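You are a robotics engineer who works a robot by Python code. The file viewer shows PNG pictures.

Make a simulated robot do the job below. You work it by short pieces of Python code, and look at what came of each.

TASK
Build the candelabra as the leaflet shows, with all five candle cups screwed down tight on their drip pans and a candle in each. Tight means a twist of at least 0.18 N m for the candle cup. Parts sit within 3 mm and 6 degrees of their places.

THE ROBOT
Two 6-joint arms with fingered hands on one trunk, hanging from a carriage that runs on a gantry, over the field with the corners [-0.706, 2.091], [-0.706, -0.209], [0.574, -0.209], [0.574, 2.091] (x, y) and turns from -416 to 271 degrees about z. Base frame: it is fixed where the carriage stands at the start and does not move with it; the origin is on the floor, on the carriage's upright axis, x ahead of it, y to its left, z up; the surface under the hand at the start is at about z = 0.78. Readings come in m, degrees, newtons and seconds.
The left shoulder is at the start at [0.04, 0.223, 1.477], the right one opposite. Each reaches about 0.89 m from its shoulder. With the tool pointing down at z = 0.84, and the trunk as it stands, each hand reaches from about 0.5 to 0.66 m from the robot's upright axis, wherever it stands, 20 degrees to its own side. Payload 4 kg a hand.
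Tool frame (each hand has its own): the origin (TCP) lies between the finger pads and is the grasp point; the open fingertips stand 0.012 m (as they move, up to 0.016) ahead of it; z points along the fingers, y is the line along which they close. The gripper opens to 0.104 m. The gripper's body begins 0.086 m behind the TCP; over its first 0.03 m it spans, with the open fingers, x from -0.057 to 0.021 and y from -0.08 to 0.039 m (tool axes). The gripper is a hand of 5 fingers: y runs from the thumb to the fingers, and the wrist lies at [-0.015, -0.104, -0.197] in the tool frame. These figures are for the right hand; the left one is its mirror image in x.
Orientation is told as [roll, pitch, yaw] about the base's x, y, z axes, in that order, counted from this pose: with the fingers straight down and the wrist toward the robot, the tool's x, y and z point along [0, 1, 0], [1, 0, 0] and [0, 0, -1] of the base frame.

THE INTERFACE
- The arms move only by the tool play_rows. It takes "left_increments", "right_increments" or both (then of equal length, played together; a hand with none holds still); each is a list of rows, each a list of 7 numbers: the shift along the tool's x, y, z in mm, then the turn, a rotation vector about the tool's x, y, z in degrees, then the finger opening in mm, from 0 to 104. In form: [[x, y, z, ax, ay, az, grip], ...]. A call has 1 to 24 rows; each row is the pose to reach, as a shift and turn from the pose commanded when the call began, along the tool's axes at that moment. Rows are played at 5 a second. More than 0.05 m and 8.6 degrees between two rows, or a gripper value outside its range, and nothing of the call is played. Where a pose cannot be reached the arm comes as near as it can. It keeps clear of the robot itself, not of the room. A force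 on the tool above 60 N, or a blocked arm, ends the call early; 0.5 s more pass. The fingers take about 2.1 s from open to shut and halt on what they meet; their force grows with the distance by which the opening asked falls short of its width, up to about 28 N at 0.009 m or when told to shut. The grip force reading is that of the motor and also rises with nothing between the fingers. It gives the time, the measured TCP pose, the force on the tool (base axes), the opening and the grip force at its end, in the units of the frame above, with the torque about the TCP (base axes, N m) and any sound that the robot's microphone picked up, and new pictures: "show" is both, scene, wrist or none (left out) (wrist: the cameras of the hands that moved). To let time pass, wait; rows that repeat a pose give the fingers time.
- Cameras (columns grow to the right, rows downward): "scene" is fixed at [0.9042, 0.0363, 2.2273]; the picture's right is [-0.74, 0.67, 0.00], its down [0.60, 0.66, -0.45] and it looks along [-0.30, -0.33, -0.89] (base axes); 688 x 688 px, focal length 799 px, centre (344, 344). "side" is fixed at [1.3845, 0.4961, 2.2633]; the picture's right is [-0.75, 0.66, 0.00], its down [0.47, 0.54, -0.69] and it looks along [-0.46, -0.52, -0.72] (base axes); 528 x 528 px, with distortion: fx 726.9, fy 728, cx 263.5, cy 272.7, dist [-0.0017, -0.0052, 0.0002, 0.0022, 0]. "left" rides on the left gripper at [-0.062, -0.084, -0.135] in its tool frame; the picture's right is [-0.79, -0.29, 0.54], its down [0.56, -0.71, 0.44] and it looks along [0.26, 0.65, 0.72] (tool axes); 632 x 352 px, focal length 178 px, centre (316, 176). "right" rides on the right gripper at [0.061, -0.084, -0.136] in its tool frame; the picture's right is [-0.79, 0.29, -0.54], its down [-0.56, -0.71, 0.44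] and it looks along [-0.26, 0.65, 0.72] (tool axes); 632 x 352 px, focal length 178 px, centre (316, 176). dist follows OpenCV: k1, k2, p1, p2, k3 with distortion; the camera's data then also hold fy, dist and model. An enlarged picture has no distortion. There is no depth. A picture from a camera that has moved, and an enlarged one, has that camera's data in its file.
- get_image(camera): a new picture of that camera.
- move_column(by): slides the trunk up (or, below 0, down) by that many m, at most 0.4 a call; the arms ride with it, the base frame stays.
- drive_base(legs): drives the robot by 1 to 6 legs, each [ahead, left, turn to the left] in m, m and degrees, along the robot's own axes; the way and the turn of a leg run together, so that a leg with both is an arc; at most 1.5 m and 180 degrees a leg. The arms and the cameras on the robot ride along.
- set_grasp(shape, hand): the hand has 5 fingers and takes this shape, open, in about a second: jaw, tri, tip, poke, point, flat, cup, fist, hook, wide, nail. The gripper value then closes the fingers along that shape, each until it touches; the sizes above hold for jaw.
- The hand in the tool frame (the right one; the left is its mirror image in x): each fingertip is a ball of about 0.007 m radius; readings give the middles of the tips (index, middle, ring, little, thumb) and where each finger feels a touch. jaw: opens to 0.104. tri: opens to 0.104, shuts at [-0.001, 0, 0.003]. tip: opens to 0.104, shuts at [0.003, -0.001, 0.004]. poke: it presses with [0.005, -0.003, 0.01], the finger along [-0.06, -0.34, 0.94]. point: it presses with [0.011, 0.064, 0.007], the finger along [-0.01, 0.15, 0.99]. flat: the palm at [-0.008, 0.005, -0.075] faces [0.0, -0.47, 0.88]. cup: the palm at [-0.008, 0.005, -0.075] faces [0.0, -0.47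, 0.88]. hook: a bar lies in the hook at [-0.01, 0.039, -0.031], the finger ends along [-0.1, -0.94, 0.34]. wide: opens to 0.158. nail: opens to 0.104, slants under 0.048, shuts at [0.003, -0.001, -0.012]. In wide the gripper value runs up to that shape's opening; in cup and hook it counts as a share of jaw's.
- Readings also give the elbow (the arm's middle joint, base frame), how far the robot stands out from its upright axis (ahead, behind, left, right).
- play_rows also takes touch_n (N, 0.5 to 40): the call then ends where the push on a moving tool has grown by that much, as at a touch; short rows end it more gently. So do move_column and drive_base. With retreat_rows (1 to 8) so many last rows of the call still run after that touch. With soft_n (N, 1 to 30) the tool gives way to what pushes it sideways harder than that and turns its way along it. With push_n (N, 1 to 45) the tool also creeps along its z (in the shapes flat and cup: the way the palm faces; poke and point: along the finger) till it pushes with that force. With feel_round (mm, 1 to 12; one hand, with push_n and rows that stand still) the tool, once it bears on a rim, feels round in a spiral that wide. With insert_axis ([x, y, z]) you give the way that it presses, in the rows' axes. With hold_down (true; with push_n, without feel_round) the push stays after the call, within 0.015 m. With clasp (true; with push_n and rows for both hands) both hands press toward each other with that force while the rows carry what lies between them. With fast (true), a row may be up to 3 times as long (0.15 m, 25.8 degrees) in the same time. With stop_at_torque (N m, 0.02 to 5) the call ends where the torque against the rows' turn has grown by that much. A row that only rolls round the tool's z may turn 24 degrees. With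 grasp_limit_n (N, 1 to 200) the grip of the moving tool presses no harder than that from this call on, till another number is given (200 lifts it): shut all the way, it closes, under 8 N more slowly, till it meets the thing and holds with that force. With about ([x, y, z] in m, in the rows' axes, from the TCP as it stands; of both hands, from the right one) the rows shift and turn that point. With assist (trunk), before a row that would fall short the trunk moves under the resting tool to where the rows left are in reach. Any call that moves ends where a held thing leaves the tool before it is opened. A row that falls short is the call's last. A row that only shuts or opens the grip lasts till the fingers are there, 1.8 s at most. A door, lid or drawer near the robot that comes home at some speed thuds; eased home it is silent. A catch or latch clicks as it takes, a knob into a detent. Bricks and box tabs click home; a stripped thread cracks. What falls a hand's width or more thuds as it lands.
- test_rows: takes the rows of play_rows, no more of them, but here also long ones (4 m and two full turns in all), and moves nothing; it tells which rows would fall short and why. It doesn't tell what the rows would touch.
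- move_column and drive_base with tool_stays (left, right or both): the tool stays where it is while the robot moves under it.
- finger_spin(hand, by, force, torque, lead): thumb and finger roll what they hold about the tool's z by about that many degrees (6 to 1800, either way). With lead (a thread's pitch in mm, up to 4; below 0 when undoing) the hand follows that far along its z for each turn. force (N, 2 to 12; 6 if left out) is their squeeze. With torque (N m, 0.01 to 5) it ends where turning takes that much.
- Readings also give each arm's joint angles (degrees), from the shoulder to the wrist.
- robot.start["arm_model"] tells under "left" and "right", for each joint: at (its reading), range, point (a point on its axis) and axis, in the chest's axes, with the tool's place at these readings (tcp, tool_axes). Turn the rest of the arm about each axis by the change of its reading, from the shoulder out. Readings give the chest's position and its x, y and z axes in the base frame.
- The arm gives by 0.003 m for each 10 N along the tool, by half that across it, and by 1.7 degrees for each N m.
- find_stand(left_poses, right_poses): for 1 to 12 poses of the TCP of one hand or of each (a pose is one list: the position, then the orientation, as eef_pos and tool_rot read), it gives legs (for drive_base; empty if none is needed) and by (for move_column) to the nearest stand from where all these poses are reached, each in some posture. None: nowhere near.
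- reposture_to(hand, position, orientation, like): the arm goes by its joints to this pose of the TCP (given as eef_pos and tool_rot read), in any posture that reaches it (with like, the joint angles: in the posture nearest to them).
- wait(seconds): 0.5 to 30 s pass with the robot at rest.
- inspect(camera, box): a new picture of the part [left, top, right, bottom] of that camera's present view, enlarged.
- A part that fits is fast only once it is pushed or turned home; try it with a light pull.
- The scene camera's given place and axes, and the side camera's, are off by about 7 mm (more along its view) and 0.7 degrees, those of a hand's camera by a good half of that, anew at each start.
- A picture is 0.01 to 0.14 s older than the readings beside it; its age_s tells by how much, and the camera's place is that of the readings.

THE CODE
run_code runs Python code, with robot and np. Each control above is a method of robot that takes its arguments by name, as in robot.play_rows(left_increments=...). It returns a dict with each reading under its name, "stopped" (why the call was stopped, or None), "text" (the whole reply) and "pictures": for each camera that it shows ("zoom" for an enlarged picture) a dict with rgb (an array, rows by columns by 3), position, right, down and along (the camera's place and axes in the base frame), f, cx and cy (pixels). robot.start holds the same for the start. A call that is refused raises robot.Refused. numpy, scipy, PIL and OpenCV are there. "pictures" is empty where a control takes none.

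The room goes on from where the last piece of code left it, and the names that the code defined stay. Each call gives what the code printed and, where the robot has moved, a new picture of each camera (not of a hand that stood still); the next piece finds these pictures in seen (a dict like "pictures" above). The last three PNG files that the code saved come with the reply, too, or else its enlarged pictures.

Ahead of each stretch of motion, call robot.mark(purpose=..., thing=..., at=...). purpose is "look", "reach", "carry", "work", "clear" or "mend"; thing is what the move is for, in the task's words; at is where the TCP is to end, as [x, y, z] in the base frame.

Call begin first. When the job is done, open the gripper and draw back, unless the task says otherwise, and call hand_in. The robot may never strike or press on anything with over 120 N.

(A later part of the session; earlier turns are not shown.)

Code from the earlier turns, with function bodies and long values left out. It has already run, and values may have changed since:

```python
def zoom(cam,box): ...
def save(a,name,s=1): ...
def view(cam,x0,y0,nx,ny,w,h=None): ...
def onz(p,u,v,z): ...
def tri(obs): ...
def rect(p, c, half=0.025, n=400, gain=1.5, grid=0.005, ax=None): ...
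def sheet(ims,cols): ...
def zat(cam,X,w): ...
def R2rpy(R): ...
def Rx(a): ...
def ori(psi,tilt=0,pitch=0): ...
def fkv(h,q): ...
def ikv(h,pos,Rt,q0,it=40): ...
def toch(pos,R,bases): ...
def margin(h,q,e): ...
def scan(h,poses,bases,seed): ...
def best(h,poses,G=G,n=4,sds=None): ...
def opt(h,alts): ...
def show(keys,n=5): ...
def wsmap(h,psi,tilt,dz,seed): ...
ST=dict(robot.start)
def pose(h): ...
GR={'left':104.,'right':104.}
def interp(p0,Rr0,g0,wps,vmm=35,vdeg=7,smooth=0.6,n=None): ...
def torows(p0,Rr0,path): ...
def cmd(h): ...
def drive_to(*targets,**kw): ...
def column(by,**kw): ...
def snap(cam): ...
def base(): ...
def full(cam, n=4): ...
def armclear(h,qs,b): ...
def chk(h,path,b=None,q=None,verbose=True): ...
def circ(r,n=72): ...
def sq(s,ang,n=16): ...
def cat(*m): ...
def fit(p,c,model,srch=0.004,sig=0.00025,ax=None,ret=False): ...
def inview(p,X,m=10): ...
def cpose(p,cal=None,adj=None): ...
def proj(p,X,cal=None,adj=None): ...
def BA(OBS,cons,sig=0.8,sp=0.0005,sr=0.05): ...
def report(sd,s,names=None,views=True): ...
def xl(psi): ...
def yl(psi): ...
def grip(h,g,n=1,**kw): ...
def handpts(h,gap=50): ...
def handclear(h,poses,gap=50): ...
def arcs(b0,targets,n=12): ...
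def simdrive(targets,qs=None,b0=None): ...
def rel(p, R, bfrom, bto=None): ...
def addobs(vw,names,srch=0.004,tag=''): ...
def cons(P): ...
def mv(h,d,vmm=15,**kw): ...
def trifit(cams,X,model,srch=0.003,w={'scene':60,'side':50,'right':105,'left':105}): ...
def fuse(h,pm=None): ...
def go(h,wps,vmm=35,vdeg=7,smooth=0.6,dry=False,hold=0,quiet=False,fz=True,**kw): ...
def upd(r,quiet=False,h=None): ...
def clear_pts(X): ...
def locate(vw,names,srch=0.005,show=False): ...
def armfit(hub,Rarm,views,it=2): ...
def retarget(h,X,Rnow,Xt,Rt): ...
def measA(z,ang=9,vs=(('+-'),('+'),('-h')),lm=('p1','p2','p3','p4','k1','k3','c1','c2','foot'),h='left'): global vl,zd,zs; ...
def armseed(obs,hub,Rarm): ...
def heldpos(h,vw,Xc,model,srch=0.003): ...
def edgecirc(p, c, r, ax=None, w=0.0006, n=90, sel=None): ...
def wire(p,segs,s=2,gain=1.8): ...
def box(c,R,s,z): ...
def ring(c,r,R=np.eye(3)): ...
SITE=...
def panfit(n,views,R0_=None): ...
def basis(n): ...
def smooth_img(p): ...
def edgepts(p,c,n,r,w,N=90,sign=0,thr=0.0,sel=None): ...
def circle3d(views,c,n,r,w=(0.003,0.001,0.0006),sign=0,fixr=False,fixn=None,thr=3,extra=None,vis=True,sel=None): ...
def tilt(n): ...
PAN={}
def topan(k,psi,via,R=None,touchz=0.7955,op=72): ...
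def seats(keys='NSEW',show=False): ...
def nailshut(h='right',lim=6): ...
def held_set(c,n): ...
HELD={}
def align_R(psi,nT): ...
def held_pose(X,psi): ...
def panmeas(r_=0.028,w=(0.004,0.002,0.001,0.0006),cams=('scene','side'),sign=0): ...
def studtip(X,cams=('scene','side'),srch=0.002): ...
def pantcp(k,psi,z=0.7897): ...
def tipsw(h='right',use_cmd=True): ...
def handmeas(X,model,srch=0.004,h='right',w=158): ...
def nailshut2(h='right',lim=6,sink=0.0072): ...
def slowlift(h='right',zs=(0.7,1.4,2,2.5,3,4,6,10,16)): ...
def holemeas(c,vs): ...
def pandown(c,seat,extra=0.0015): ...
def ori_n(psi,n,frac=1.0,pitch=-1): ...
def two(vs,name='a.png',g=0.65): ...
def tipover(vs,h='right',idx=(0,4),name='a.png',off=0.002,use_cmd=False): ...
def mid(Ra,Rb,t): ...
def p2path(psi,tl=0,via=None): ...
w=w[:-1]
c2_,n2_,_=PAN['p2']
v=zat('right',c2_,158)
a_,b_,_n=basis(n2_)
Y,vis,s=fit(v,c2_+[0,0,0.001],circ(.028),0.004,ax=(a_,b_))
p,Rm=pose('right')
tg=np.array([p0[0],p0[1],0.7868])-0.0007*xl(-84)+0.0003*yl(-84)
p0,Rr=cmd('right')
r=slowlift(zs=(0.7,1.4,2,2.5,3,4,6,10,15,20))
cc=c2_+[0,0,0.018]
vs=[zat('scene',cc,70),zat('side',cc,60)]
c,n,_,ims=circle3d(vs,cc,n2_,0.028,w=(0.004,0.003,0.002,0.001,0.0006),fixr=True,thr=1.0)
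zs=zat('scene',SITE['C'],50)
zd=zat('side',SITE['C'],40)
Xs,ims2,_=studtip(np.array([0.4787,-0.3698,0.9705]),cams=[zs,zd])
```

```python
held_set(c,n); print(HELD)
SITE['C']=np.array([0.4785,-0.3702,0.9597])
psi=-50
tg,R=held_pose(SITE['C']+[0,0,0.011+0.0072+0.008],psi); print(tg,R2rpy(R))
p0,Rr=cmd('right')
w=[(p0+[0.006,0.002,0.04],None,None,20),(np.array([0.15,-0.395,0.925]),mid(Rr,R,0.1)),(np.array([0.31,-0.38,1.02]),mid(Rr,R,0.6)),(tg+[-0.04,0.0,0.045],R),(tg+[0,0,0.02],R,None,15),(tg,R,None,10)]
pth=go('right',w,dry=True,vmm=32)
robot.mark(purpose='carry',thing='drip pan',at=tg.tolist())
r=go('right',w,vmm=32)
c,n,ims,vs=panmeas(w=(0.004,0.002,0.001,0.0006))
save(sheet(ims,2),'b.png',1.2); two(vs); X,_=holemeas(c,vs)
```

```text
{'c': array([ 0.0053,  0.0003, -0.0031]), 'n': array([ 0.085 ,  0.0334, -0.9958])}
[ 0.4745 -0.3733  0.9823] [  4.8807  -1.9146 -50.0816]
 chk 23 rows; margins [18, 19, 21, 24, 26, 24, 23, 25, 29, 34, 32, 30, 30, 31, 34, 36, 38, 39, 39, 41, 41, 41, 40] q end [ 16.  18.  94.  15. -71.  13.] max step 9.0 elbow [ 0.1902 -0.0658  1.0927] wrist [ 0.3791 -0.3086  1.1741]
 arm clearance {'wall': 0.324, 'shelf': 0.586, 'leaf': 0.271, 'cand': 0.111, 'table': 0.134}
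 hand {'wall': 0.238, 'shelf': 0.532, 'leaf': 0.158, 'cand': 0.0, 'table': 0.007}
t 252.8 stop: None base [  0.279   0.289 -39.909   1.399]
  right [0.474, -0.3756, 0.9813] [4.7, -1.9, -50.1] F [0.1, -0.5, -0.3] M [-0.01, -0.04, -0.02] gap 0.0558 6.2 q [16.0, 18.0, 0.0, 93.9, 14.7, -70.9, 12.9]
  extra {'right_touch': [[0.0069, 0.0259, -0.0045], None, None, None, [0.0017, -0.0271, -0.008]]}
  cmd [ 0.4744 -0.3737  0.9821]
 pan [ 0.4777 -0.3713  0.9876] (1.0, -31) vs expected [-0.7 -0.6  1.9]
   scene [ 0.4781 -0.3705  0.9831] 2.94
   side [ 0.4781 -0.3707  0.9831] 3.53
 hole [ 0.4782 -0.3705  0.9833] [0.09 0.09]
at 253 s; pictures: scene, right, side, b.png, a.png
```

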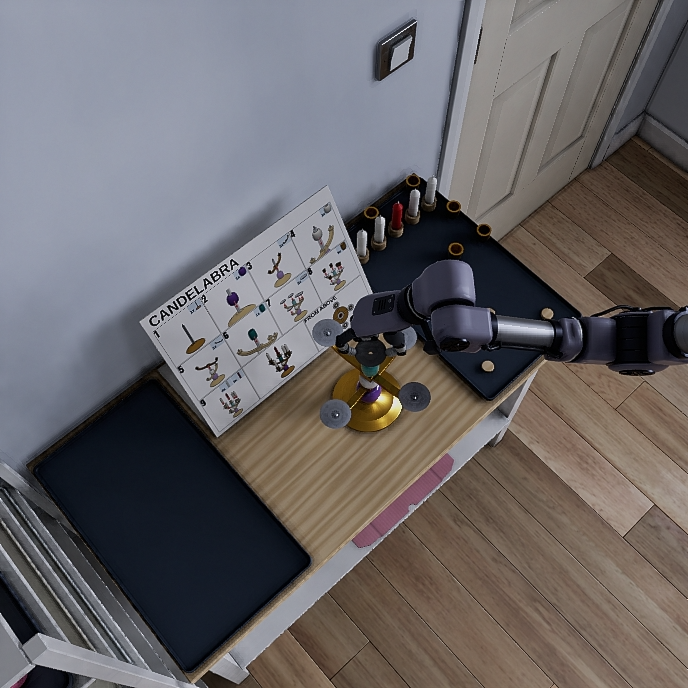

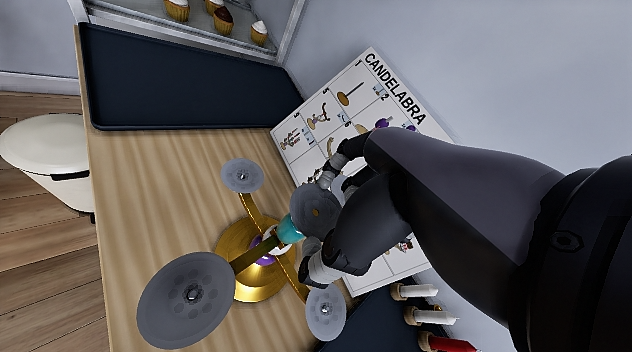

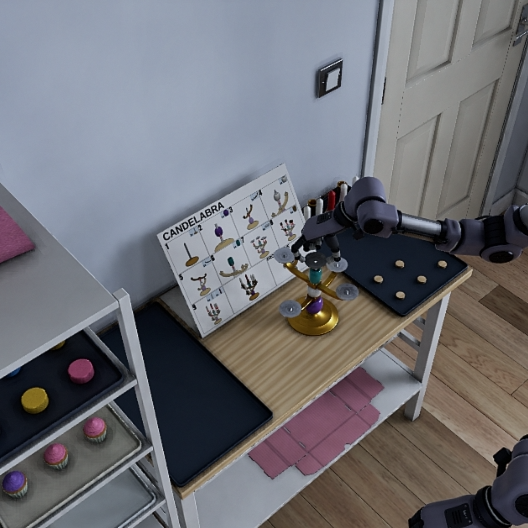

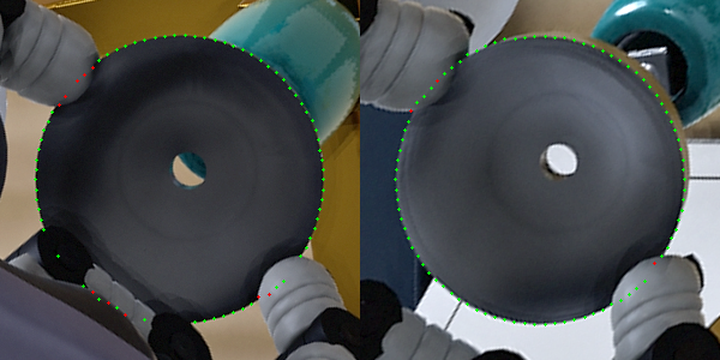

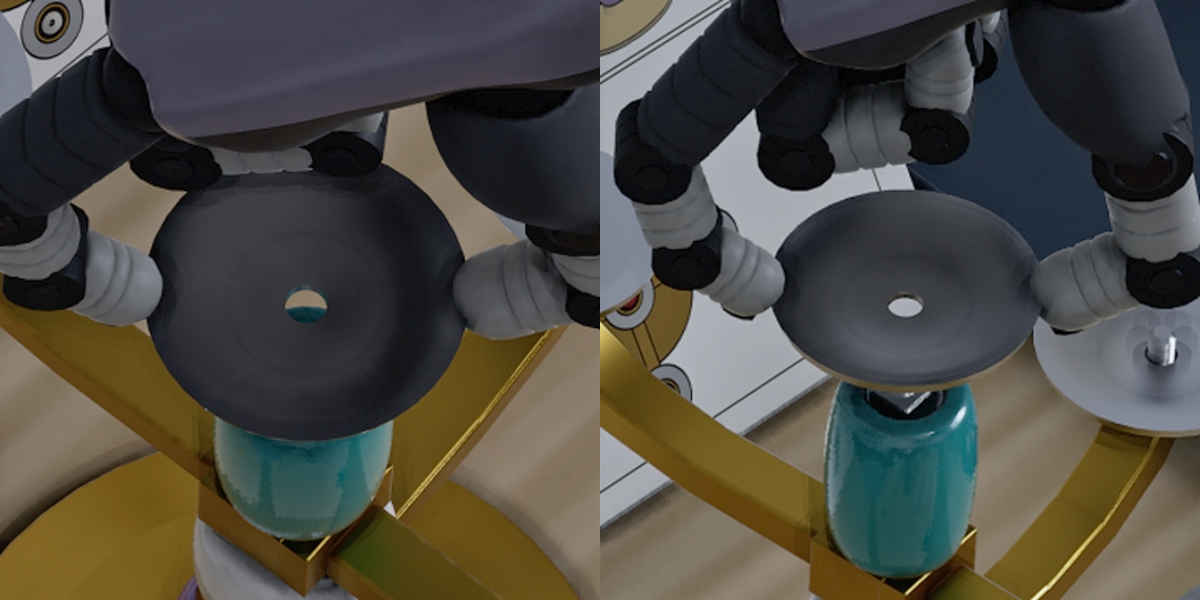

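```python
c=np.array([0.4779,-0.3709,0.9876]); held_set(c,n)
r=pandown(c,SITE['C'],extra=0.0005)
c,n,ims,vs=panmeas(w=(0.0015,0.001,0.0006)); two(vs)
v1=view('scene',340,160,2,2,80); v2=view('side',290,165,2,1,60,70); save((255*(v1['rgb']/255.)**0.65),'b.png',0.9)
```

```text
move [  0.6   0.7 -20.7]
t 254.5 stop: None base [  0.279   0.289 -39.909   1.399]
  right [0.4754, -0.3736, 0.9625] [4.7, -2.0, -50.1] F [0.3, 1.0, 1.3] M [0.02, -0.01, 0.01] gap 0.0552 6.3 q [15.3, 17.0, 0.0, 91.3, 13.9, -67.6, 12.2]
  extra {'right_touch': [[0.0071, 0.0253, -0.0064], None, None, None, [0.0018, -0.0282, -0.0062]]}
  cmd [ 0.4751 -0.3731  0.9612]
 pan [ 0.4787 -0.37    0.9676] (0.3, -89) vs expected [0.1 0.3 0.9]
at 255 s; pictures: scene, right, side, a.png, b.png
```

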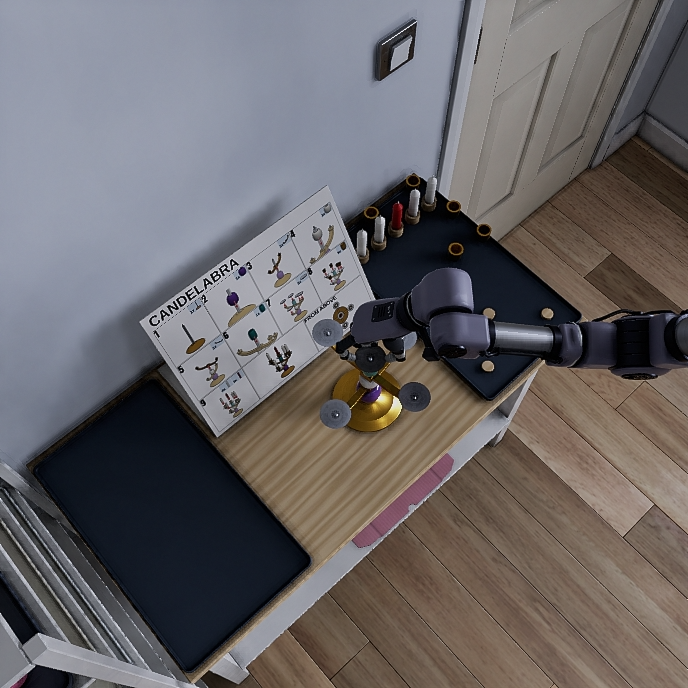

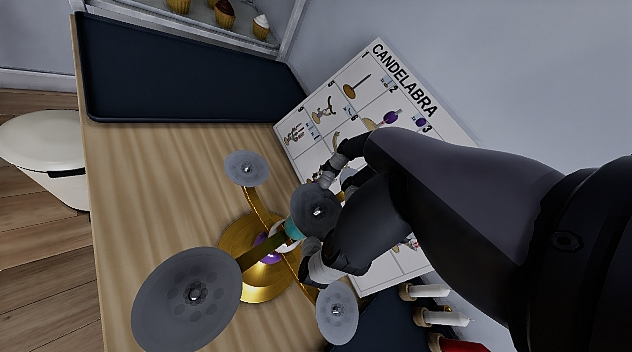

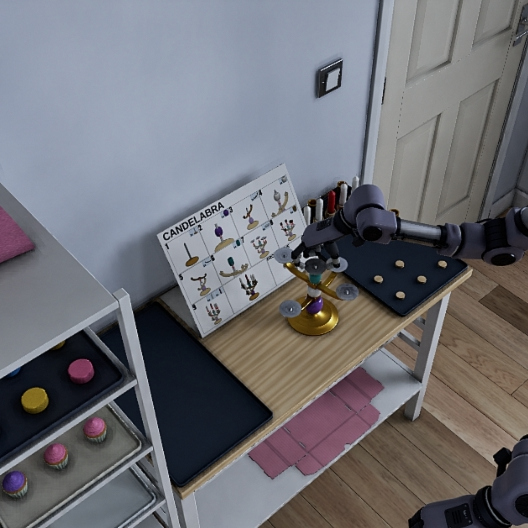

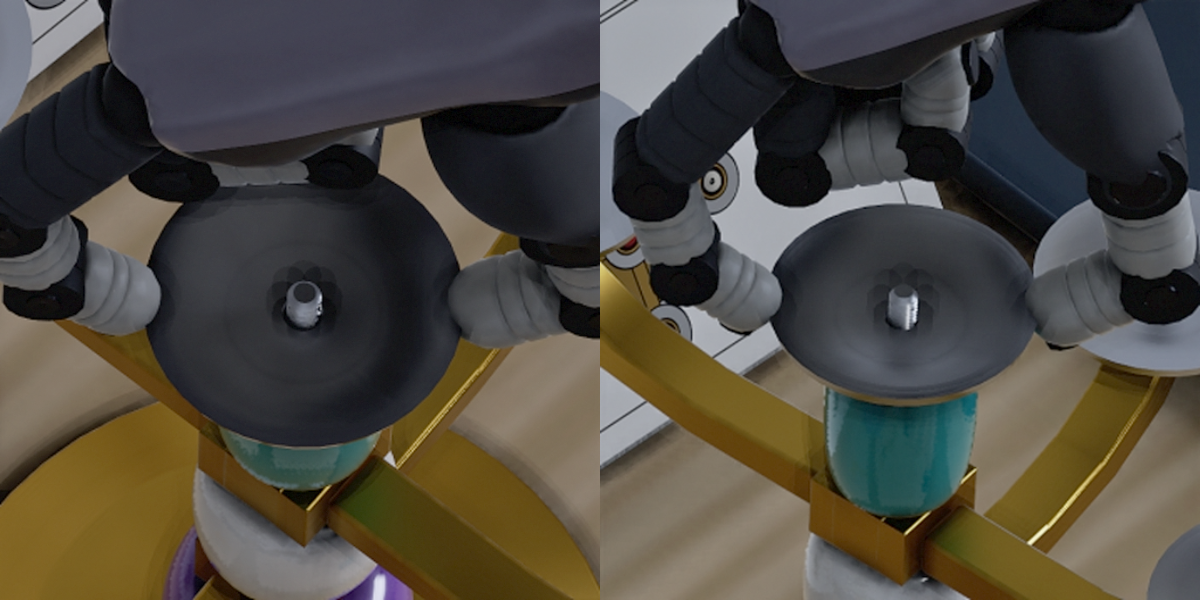

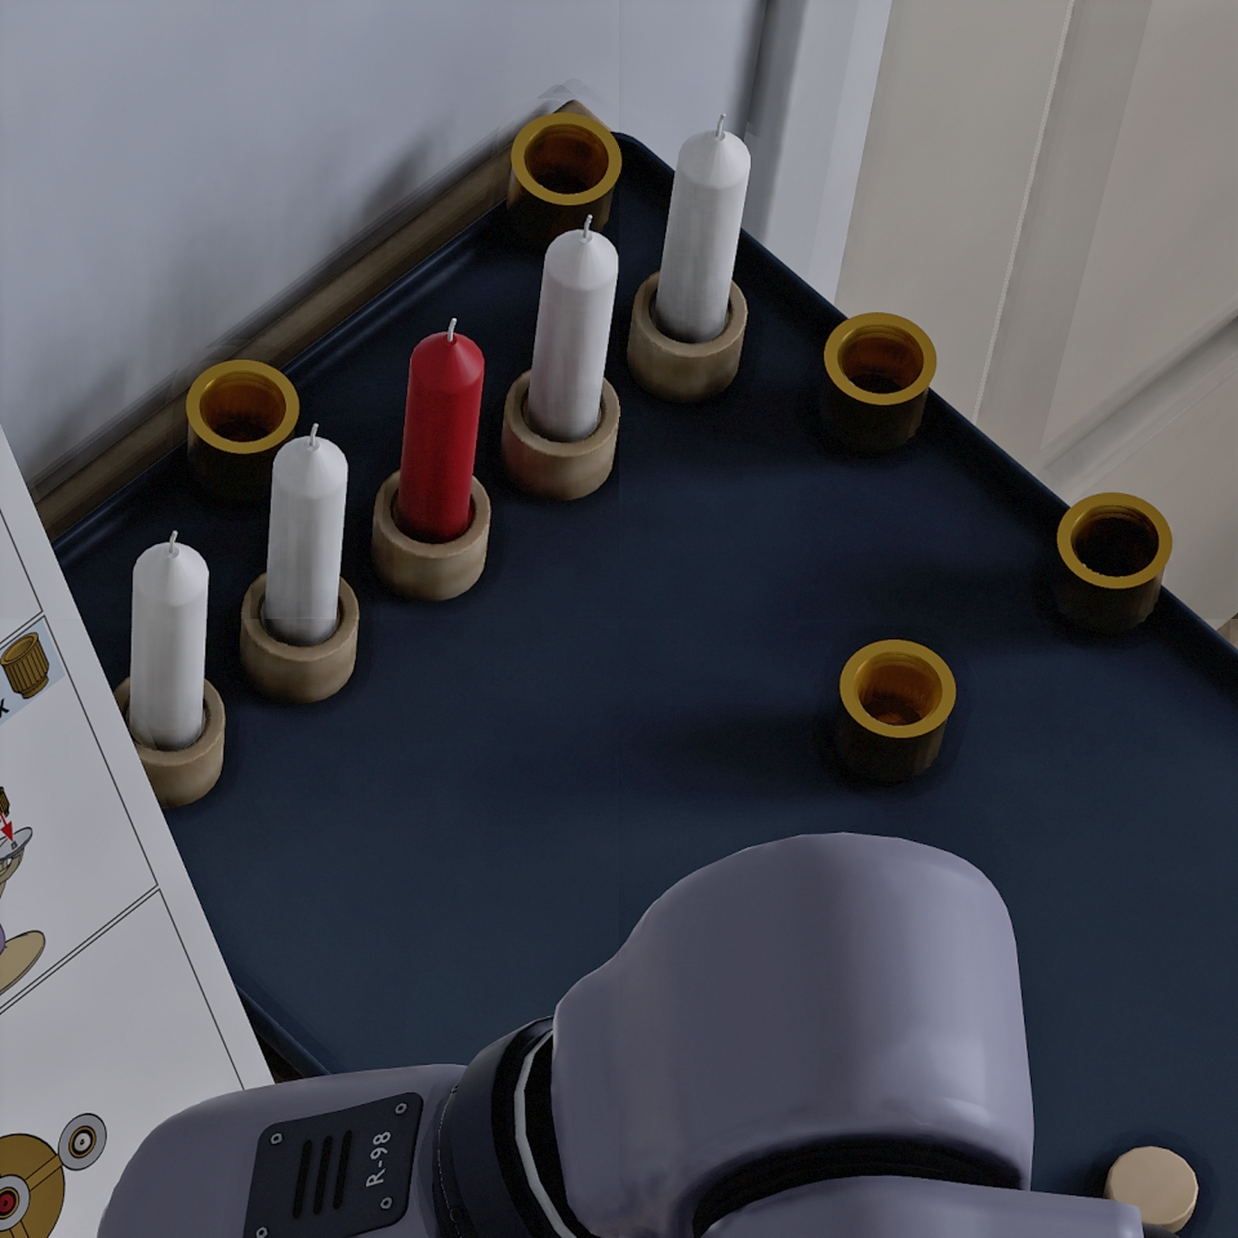

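```python
SC=view('scene',340,160,2,2,80); SDv=view('side',285,165,2,2,60)
save((255*(SDv['rgb']/255.)**0.65),'a.png',1.1)
CUP={'c1':[0.0446,-0.4772,0.814],'c2':[0.1226,-0.4835,0.814],'c5':[0.050,-0.561,0.814],'c3':[0.191,-0.669,0.814],'c4':[0.065,-0.670,0.814]}
ims=[]
ring2=cat(circ(.0157),circ(.012))
for k,X in CUP.items():
    o=[]
    for p in (SC,SDv):
        Y,vis,s=fit(p,np.array(X),ring2,0.006); o.append((p,*proj(p,Y))); ims.append(vis)
    Y,e=tri(o); Xs=onz(*o[0],0.814); print(k,Y,(e*1000).round(2),Xs); CUP[k]=Xs
save(sheet(ims,4),'b.png')
```

```text
c1 [ 0.045  -0.477   0.8148] [0.15 0.15] [ 0.0446 -0.4774  0.814 ]
c2 [ 0.124  -0.4822  0.8169] [0.44 0.44] [ 0.1227 -0.4836  0.814 ]
c5 [ 0.0351 -0.5712  0.7924] [0.79 0.79] [ 0.0489 -0.5626  0.814 ]
c3 [ 0.1909 -0.6697  0.8134] [0.12 0.12] [ 0.1911 -0.6693  0.814 ]
c4 [ 0.0666 -0.6694  0.8152] [0.22 0.22] [ 0.0657 -0.6699  0.814 ]
at 255 s; pictures: a.png, b.png
```

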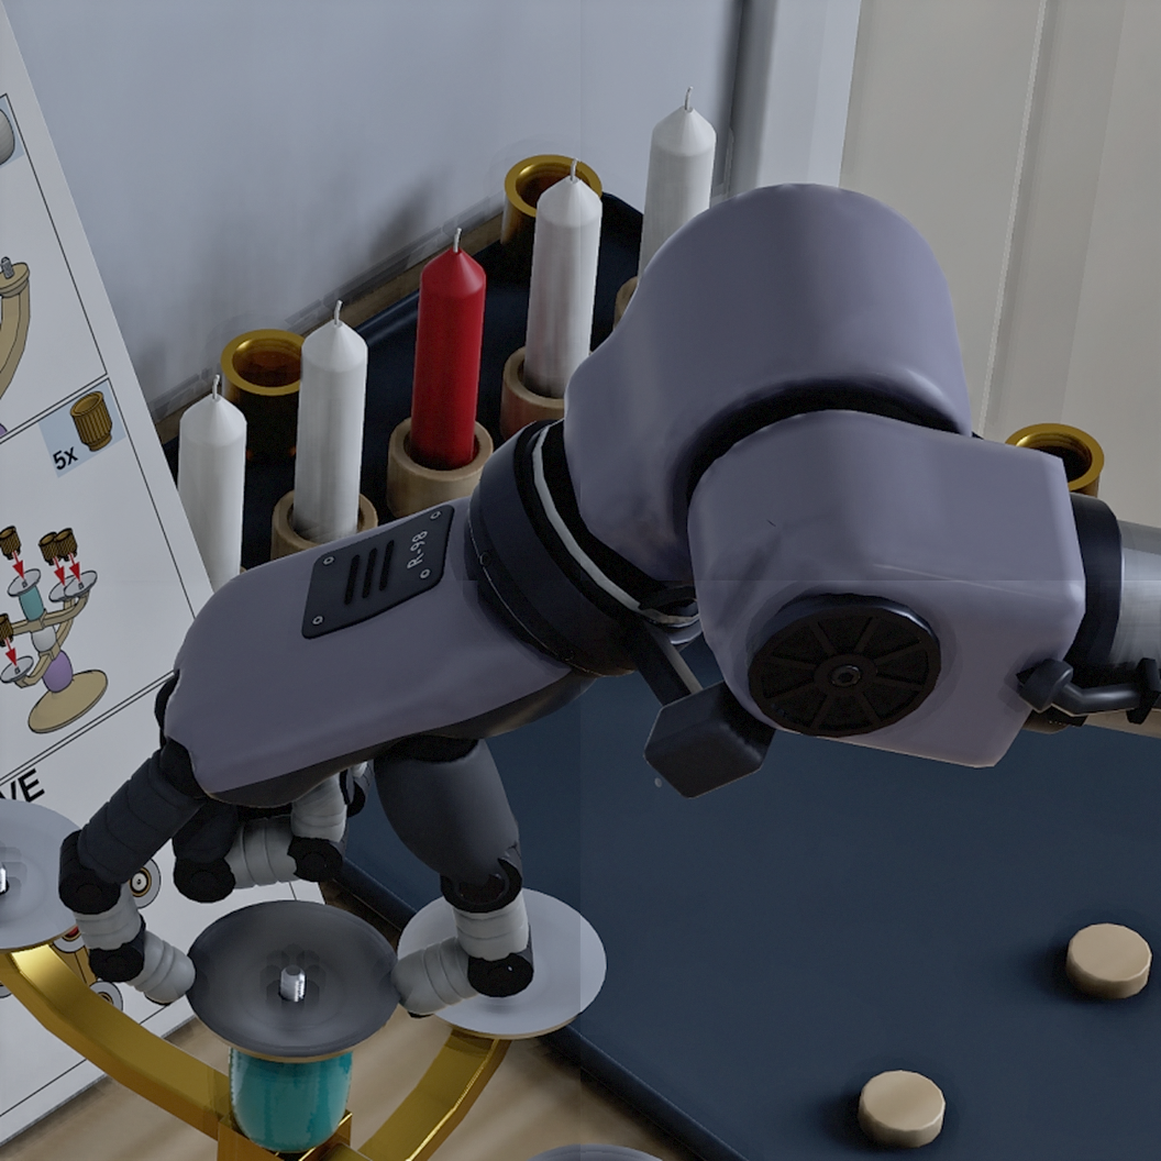

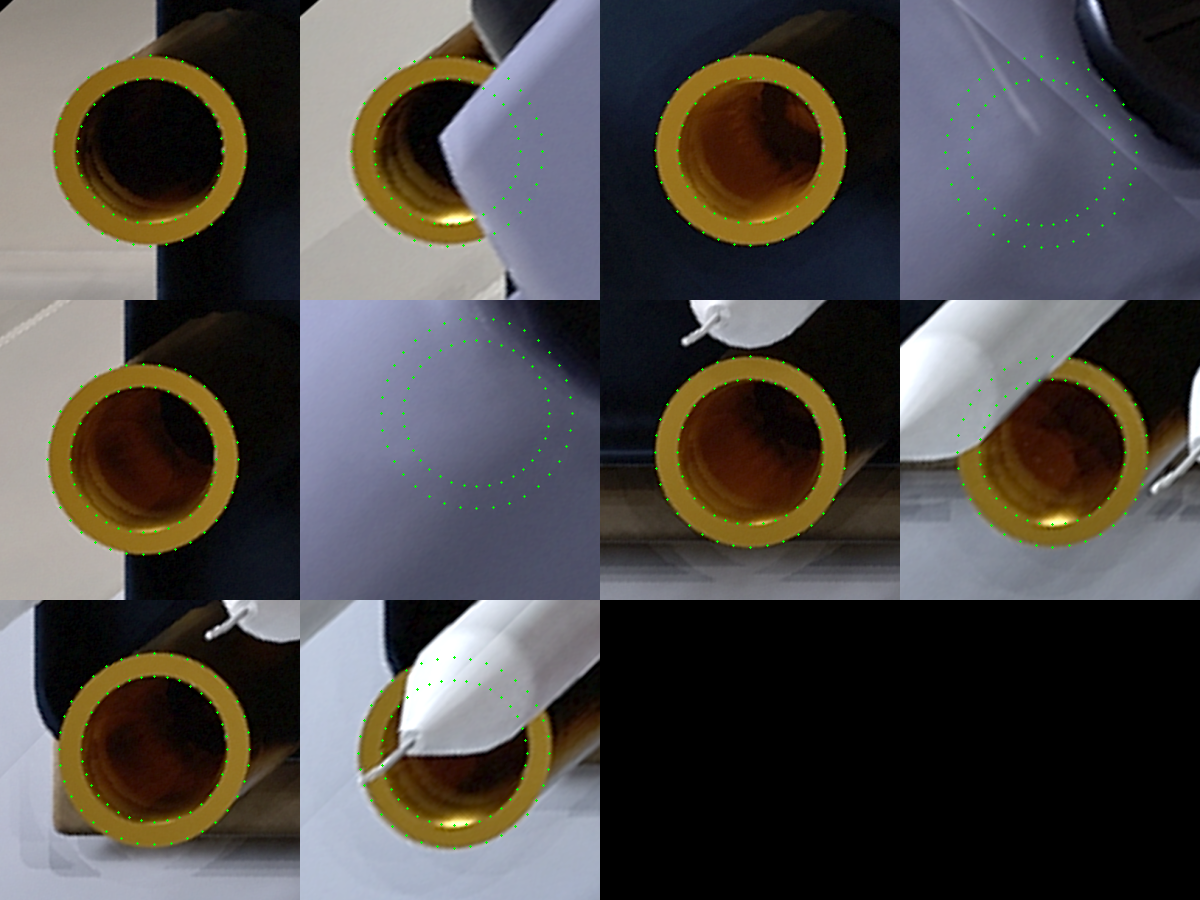

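```python
s1=zat('scene',np.array([0.11,-0.707,1.195]),90); s2=zat('side',np.array([0.11,-0.707,1.195]),70)
ax=(np.array([-1.,0,0]),np.array([0,0,1.]))
ims=[]
for yy in (-0.707,-0.727):
    ims+=[rect(p,[0.11,yy,1.195],0.07,450,gain=1.3,grid=0.01,ax=ax) for p in (s1,s2)]
save(sheet(ims,2),'a.png')
z=zoom('scene',[316,238,346,268]); z2=zoom('side',[285,200,305,220]); two([z,z2],'b.png',0.7)
```

```text
at 255 s; pictures: a.png, b.png
```

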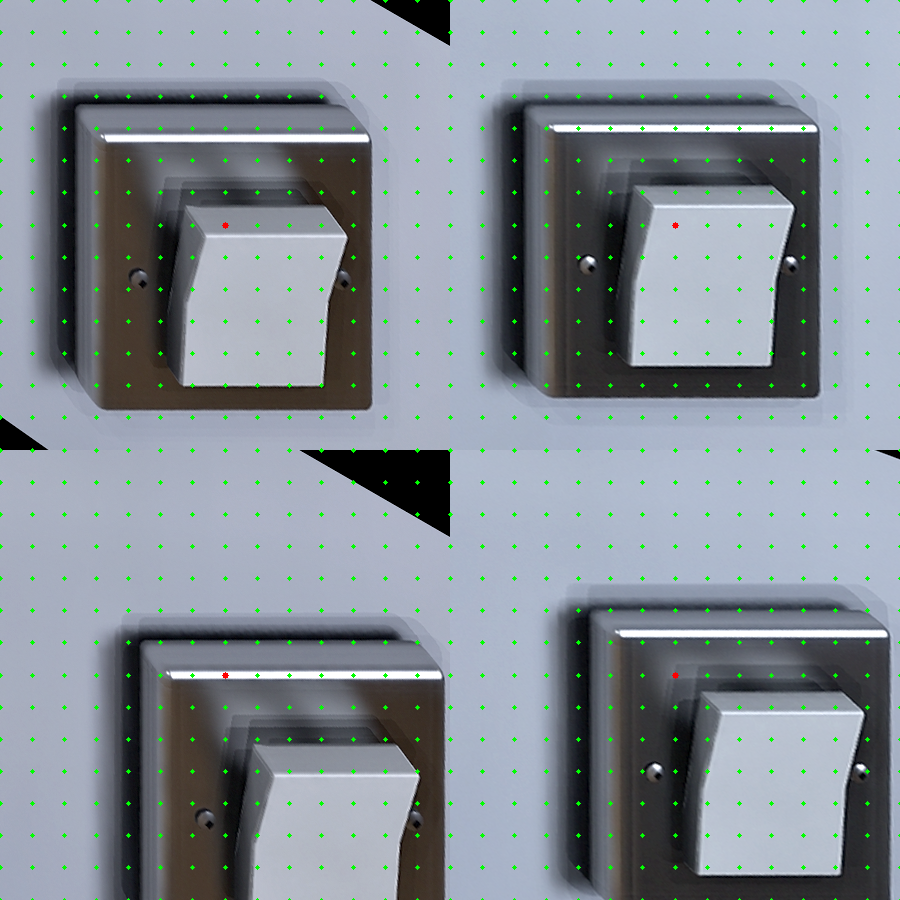

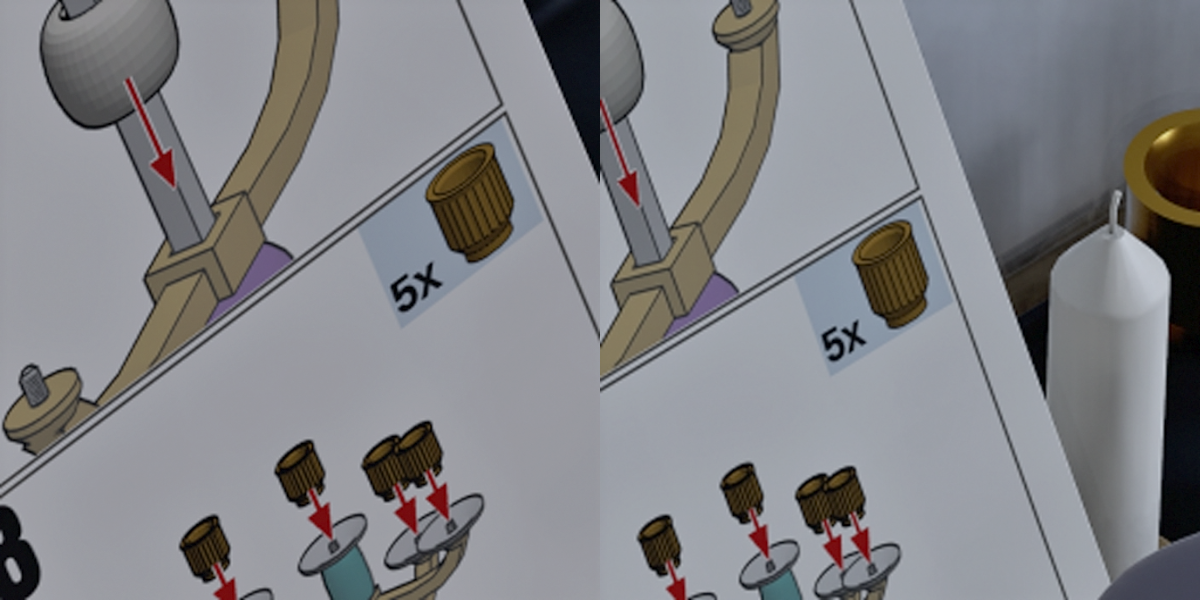

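```python
p0,Rr=cmd('right'); psi=-88; R=ori(psi)
PC=np.array([0.0035,-0.0005])
def cuptcp(X,R,depth=0.0055): return np.array(X)+[0,0,0.003]-R@np.array([PC[0],PC[1],-depth])
tg=cuptcp(CUP['c2'],R); print(tg)
robot.mark(purpose='clear',thing='drip pan',at=(p0+[0,0,0.05]).tolist())
r=grip('right',61,grasp_limit_n=200)
w=[(p0+[0,0,0.018],None,None,12),(p0+[-0.012,-0.002,0.05],),(np.array([0.33,-0.41,1.02]),mid(Rr,R,0.45)),(tg+[0.04,0.02,0.115],R),(tg+[0,0,0.07],R)]
pth=go('right',w,dry=True)
robot.mark(purpose='reach',thing='candle cup',at=tg.tolist())
r=go('right',w)
r=robot.set_grasp(shape='tip',hand='right'); upd(r,h='right'); GR['right']=104; print(r['right_fingertips'])
r=go('right',[(tg+[0,0,0.055],R,52,8),(tg+[0,0,0.028],R,52,8)],smooth=0.2); print(r['right_fingertips'])
Y,vis,v=handmeas(CUP['c2']+[0,0,0.002],ring2); p,Rm=pose('right'); print('tool coords (reading)',Rm.T@(Y-p),'cmd',cmd('right')[1].T@(CUP['c2']-cmd('right')[0]))
vs=[zat('scene',tg+[0,0,0.05],120),zat('side',tg+[0,0,0.05],100)]; tipover(vs,off=0.003); save((255*(v['rgb']/255.)**0.6),'b.png',1.5)
```

```text
[ 0.1193 -0.4842  0.8115]
t 255.8 stop: None base [  0.279   0.289 -39.909   1.399]
  right [0.4759, -0.3732, 0.9611] [4.7, -2.0, -50.1] F [0.1, -0.27, 0.54] M [0.02, 0.02, -0.03] gap 0.0611 0.1 q [15.3, 17.0, 0.0, 91.3, 13.9, -67.5, 12.2]
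  tips [[0.0091, 0.0349, -0.0029], [-0.0093, -0.0056, -0.0521], [-0.0269, -0.006, -0.0614], [-0.0417, -0.008, -0.0657], [0.0001, -0.0374, -0.004]]
 chk 16 rows; margins [40, 40, 42, 40, 40, 39, 37, 38, 40, 42, 46, 48, 45, 41, 37, 36] q end [-12.  50.  75.  22. -41.  55.] max step 7.0 elbow [-0.016  -0.1007  1.1782] wrist [ 0.1007 -0.3804  1.0788]
 arm clearance {'wall': 0.244, 'shelf': 0.585, 'leaf': 0.252, 'cand': 0.094, 'table': 0.208}
 hand {'wall': 0.161, 'shelf': 0.532, 'leaf': 0.129, 'cand': 0.0, 'table': 0.08}
t 259.5 stop: None base [  0.279   0.289 -39.909   1.399]
  right [0.1204, -0.4835, 0.882] [0.3, 0.1, -87.8] F [0.0, 0.5, 0.1] M [-0.02, 0.0, -0.01] gap 0.0613 0.1 q [-12.4, 50.6, 0.0, 74.9, 22.8, -41.2, 54.4]
  cmd [ 0.1195 -0.484   0.8816]
t 260.4 stop: None base [  0.279   0.289 -39.909   1.399]
  right [0.12, -0.4831, 0.8817] [0.2, 0.0, -87.8] F [-0.7, 0.0, -0.3] M [-0.02, -0.01, 0.03] gap 0.0959 0.1 q [-12.5, 50.6, 0.0, 75.0, 22.6, -41.2, 54.5]
[[0.0114, 0.054, 0.0044], [-0.0106, -0.0035, -0.0469], [-0.0261, -0.0064, -0.0556], [-0.042, -0.0091, -0.0617], [0.0003, -0.0591, 0.0014]]
t 262.8 stop: None base [  0.279   0.289 -39.909   1.399]
  right [0.1204, -0.4841, 0.8392] [0.2, 0.1, -87.8] F [-0.3, 1.0, 0.9] M [0.0, 0.01, 0.02] gap 0.0509 0.0 q [-6.1, 44.2, 0.0, 65.0, 20.2, -36.8, 47.8]
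  cmd [ 0.1195 -0.4842  0.8394]
[[0.0087, 0.0319, 0.0037], [-0.0106, -0.0035, -0.0469], [-0.0261, -0.0064, -0.0556], [-0.0424, -0.0093, -0.0621], [0.0001, -0.0337, 0.0033]]
 hand cam [ 0.1228 -0.4832  0.816 ] diff [0.1 0.4 0. ] score 3.0
tool coords (reading) [ 0.0024 -0.0008  0.0232] cmd [ 0.0033 -0.0005  0.0254]
at 263 s; pictures: scene, right, side, a.png, b.png
```

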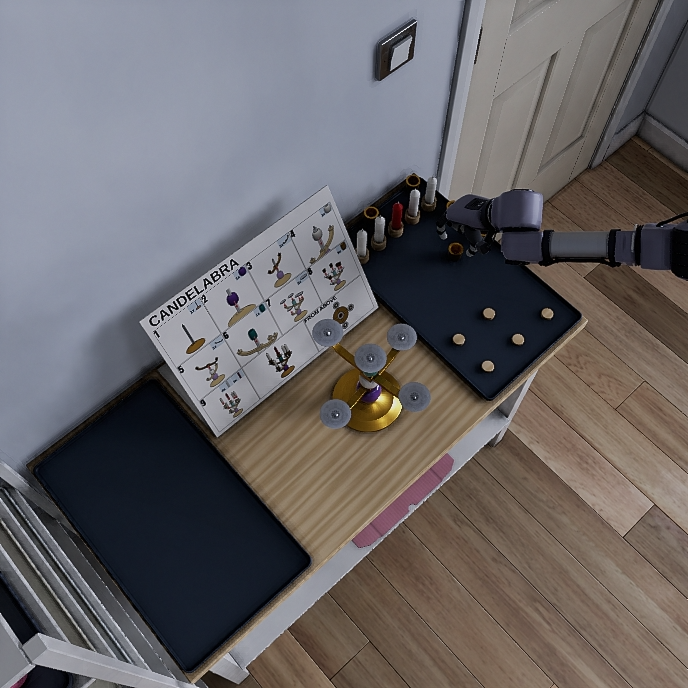

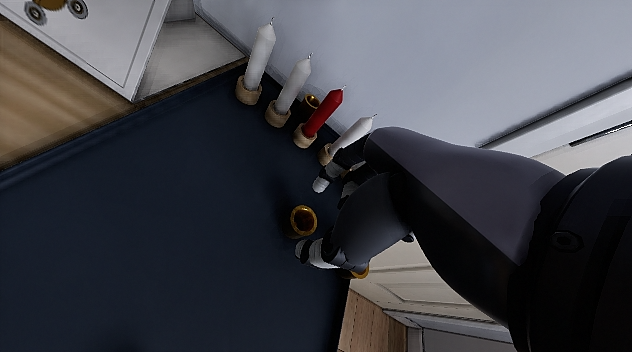

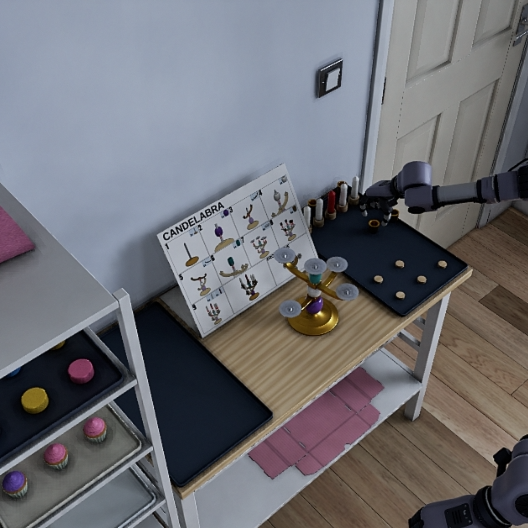

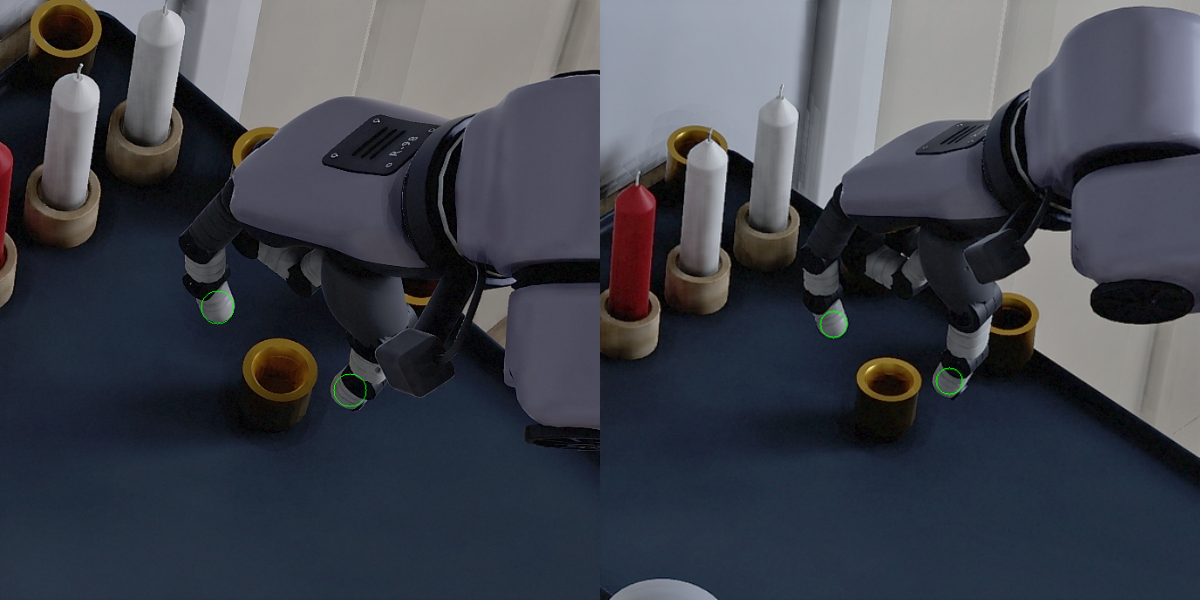

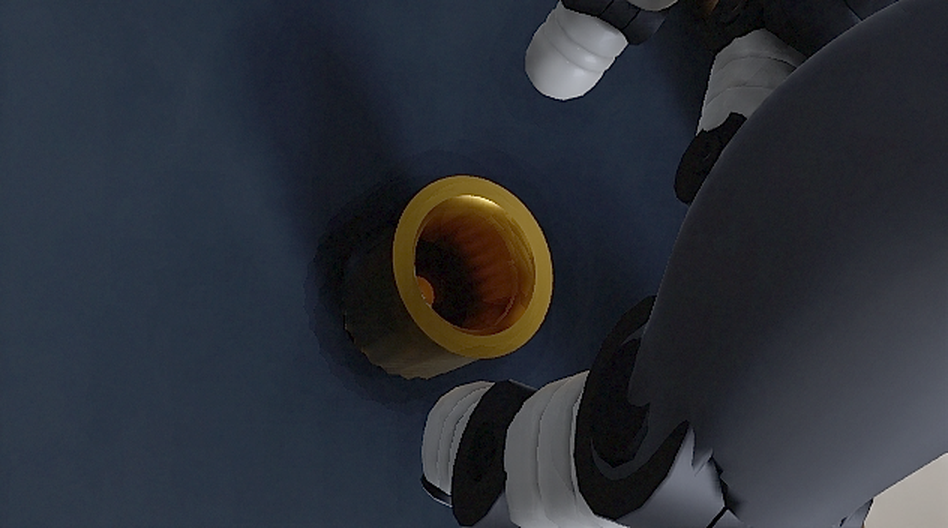

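```python
HV=[]
def handviews(h='right'):
    p,Rm=pose(h); X=p-Rm[:,2]*0.06
    o=dict(pose=(p,Rm),gap=ST[h+'_finger_gap'],shape=ST[h+'_shape'],v=[zat('scene',X,125),zat('side',X,100)]); HV.append(o); return o
handviews()
p0,Rr=cmd('right'); tg=np.array([p0[0]-0.0008,p0[1],0.8112])
r=go('right',[(tg,None,None,10)],touch_n=3,smooth=0.3)
if not r['stopped']:
    r=grip('right',0,grasp_limit_n=10)
    vs=[zat('scene',CUP['c2'],60),zat('side',CUP['c2'],50)]; tipover(vs,off=0.003)
```

```text
t 264.4 stop: None base [  0.279   0.289 -39.909   1.399]
  right [0.1198, -0.4843, 0.812] [0.2, 0.1, -87.8] F [-0.4, -0.1, 0.0] M [-0.03, -0.02, 0.02] gap 0.0508 0.0 q [-1.5, 40.6, 0.0, 56.7, 19.1, -32.6, 43.5]
  cmd [ 0.1189 -0.4842  0.8114]
t 266.2 stop: None base [  0.279   0.289 -39.909   1.399]
  right [0.1195, -0.4843, 0.8119] [0.2, 0.1, -87.8] F [-0.13, -0.08, 0.29] M [0.02, -0.01, -0.01] gap 0.0235 10.0 q [-1.5, 40.6, 0.0, 56.7, 19.0, -32.5, 43.5]
  extra {'right_touch': [[0.0055, 0.0131, 0.0044], None, None, None, [-0.001, -0.0155, 0.0025]]}
  tips [[0.0071, 0.0167, 0.0041], [-0.0101, -0.004, -0.0522], [-0.0263, -0.0068, -0.0606], [-0.0427, -0.0096, -0.0649], [-0.002, -0.0196, 0.0034]]
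at 266 s; pictures: scene, right, side, a.png
```

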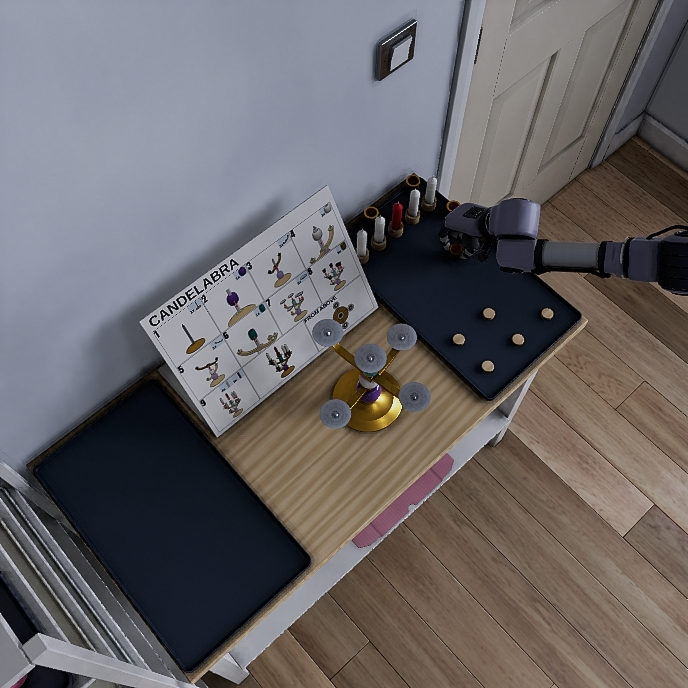

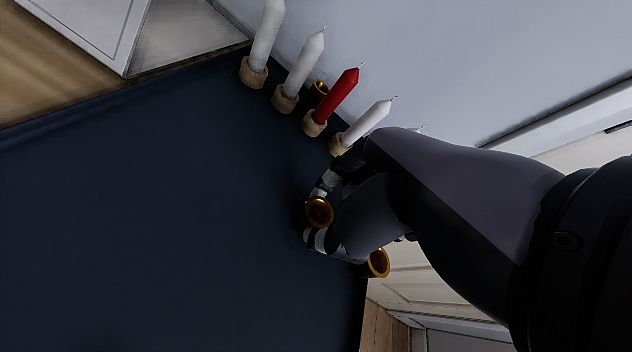

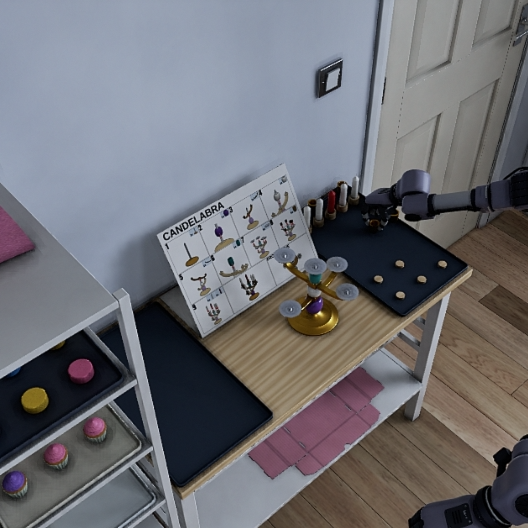

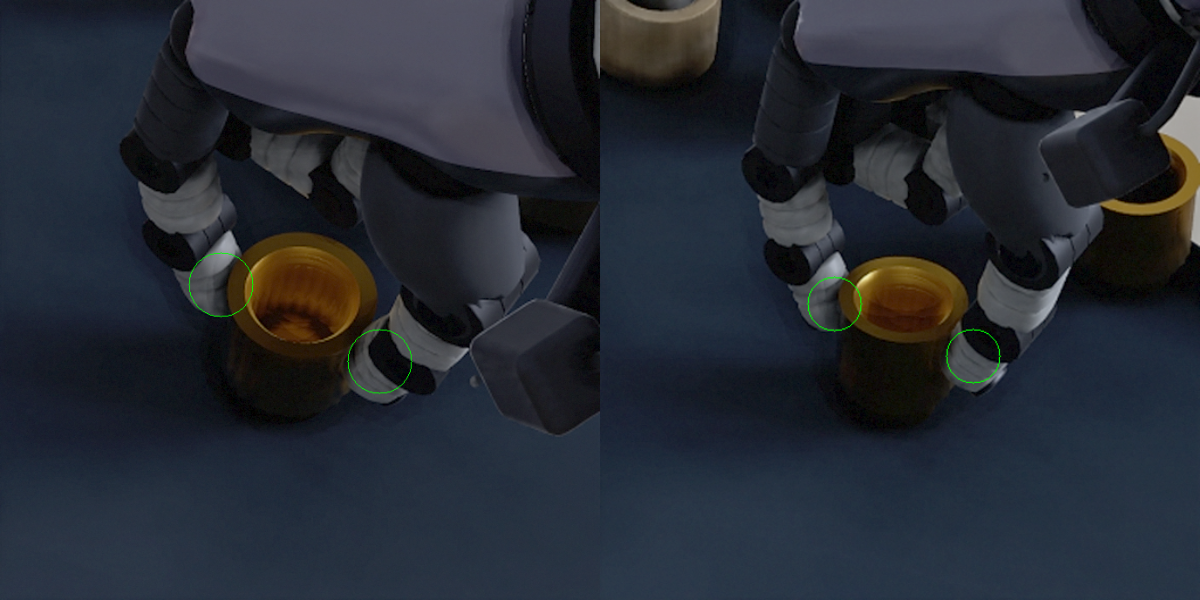

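```python
handviews()
def cupmeas(c0,n0=(0,0,1),cams=('scene','side'),show=True,srch=0.004):
    vs=[zat(k,c0-np.array([0,0,0.012]),{'scene':50,'side':40,'right':158}[k]) for k in cams]; o=[]; ims=[]
    for p in vs:
        Y,vis,s=fit(p,c0,ring2,srch); o.append((p,*proj(p,Y))); ims.append(vis)
    Y,e=tri(o)
    c,n,r_,im2=circle3d(vs,Y,n0,0.0157,w=(0.001,0.0006,0.0004),fixr=True,thr=1.0)
    c_,n_,r2,im3=circle3d(vs,Y,n0,0.012,w=(0.001,0.0006,0.0004),fixr=True,thr=1.0)
    print(' cup tri',Y,(e*1000).round(2),'outer',c,tilt(n),'inner',c_,tilt(n_))
    if show: save(sheet(ims+im2+im3,6),'b.png'); two(vs)
    nn=n+n_; return Y,nn/np.linalg.norm(nn),vs
c,n,vs=cupmeas(CUP['c2'],show=False)
held_set(np.array([c[0],c[1],0.814]) if abs(c[2]-0.814)<0.003 else CUP['c2'],np.array([0,0,1.])); print(HELD)
tg,R=held_pose([0.4785,-0.3702,0.970+0.008+0.032],-50); print(tg)
p0,Rr=cmd('right')
w=[(p0+[0.002,0.002,0.04],None,None,20),(np.array([0.20,-0.455,0.96]),mid(Rr,R,0.15)),(np.array([0.33,-0.41,1.05]),mid(Rr,R,0.65)),(tg+[-0.035,-0.008,0.04],R),(tg+[0,0,0.018],R,None,15),(tg,R,None,10)]
pth=go('right',w,dry=True,vmm=32)
robot.mark(purpose='carry',thing='candle cup',at=tg.tolist())
r=go('right',w,vmm=32)
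p,Rm=cmd('right'); c,n,vs=cupmeas(p+Rm@HELD['c'])
```

```text
cup tri [ 0.122  -0.484   0.8145] [0.17 0.17] outer [ 0.1218 -0.4841  0.8142] (1.2, -122) inner [ 0.122  -0.484   0.8145] (0.4, -120)
{'c': array([ 0.0031, -0.0001, -0.0026]), 'n': array([ 0.0013, -0.0006, -1.    ])}
[ 0.4762 -0.3723  1.0074]
 chk 22 rows; margins [28, 31, 34, 37, 41, 45, 48, 46, 42, 39, 37, 35, 35, 35, 32, 31, 31, 32, 33, 35, 36, 36] q end [ 19.  15.  95.   9. -78.  11.] max step 7.0 elbow [ 0.2137 -0.0671  1.0961] wrist [ 0.3975 -0.3022  1.2047]
 arm clearance {'wall': 0.244, 'shelf': 0.567, 'leaf': 0.232, 'cand': 0.141, 'table': 0.143}
 hand {'wall': 0.161, 'shelf': 0.527, 'leaf': 0.133, 'cand': 0.012, 'table': 0.015}
t 271.1 stop: None base [  0.279   0.289 -39.909   1.399]
  right [0.4765, -0.3725, 1.0066] [0.1, -0.1, -49.9] F [-0.3, 0.1, -1.4] M [-0.01, -0.03, 0.0] gap 0.0239 10.3 q [19.1, 15.7, 0.0, 95.4, 9.2, -77.9, 10.8]
  extra {'right_touch': [[0.006, 0.0133, 0.0034], None, None, None, [0.0011, -0.0149, 0.0032]]}
  cmd [ 0.4762 -0.3723  1.0072]
 cup tri [ 0.4787 -0.3713  1.0103] [0.15 0.15] outer [ 0.4787 -0.3713  1.0103] (1.3, -121) inner [ 0.4786 -0.3713  1.0103] (0.6, -151)
at 271 s; pictures: scene, right, side, b.png, a.png
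```

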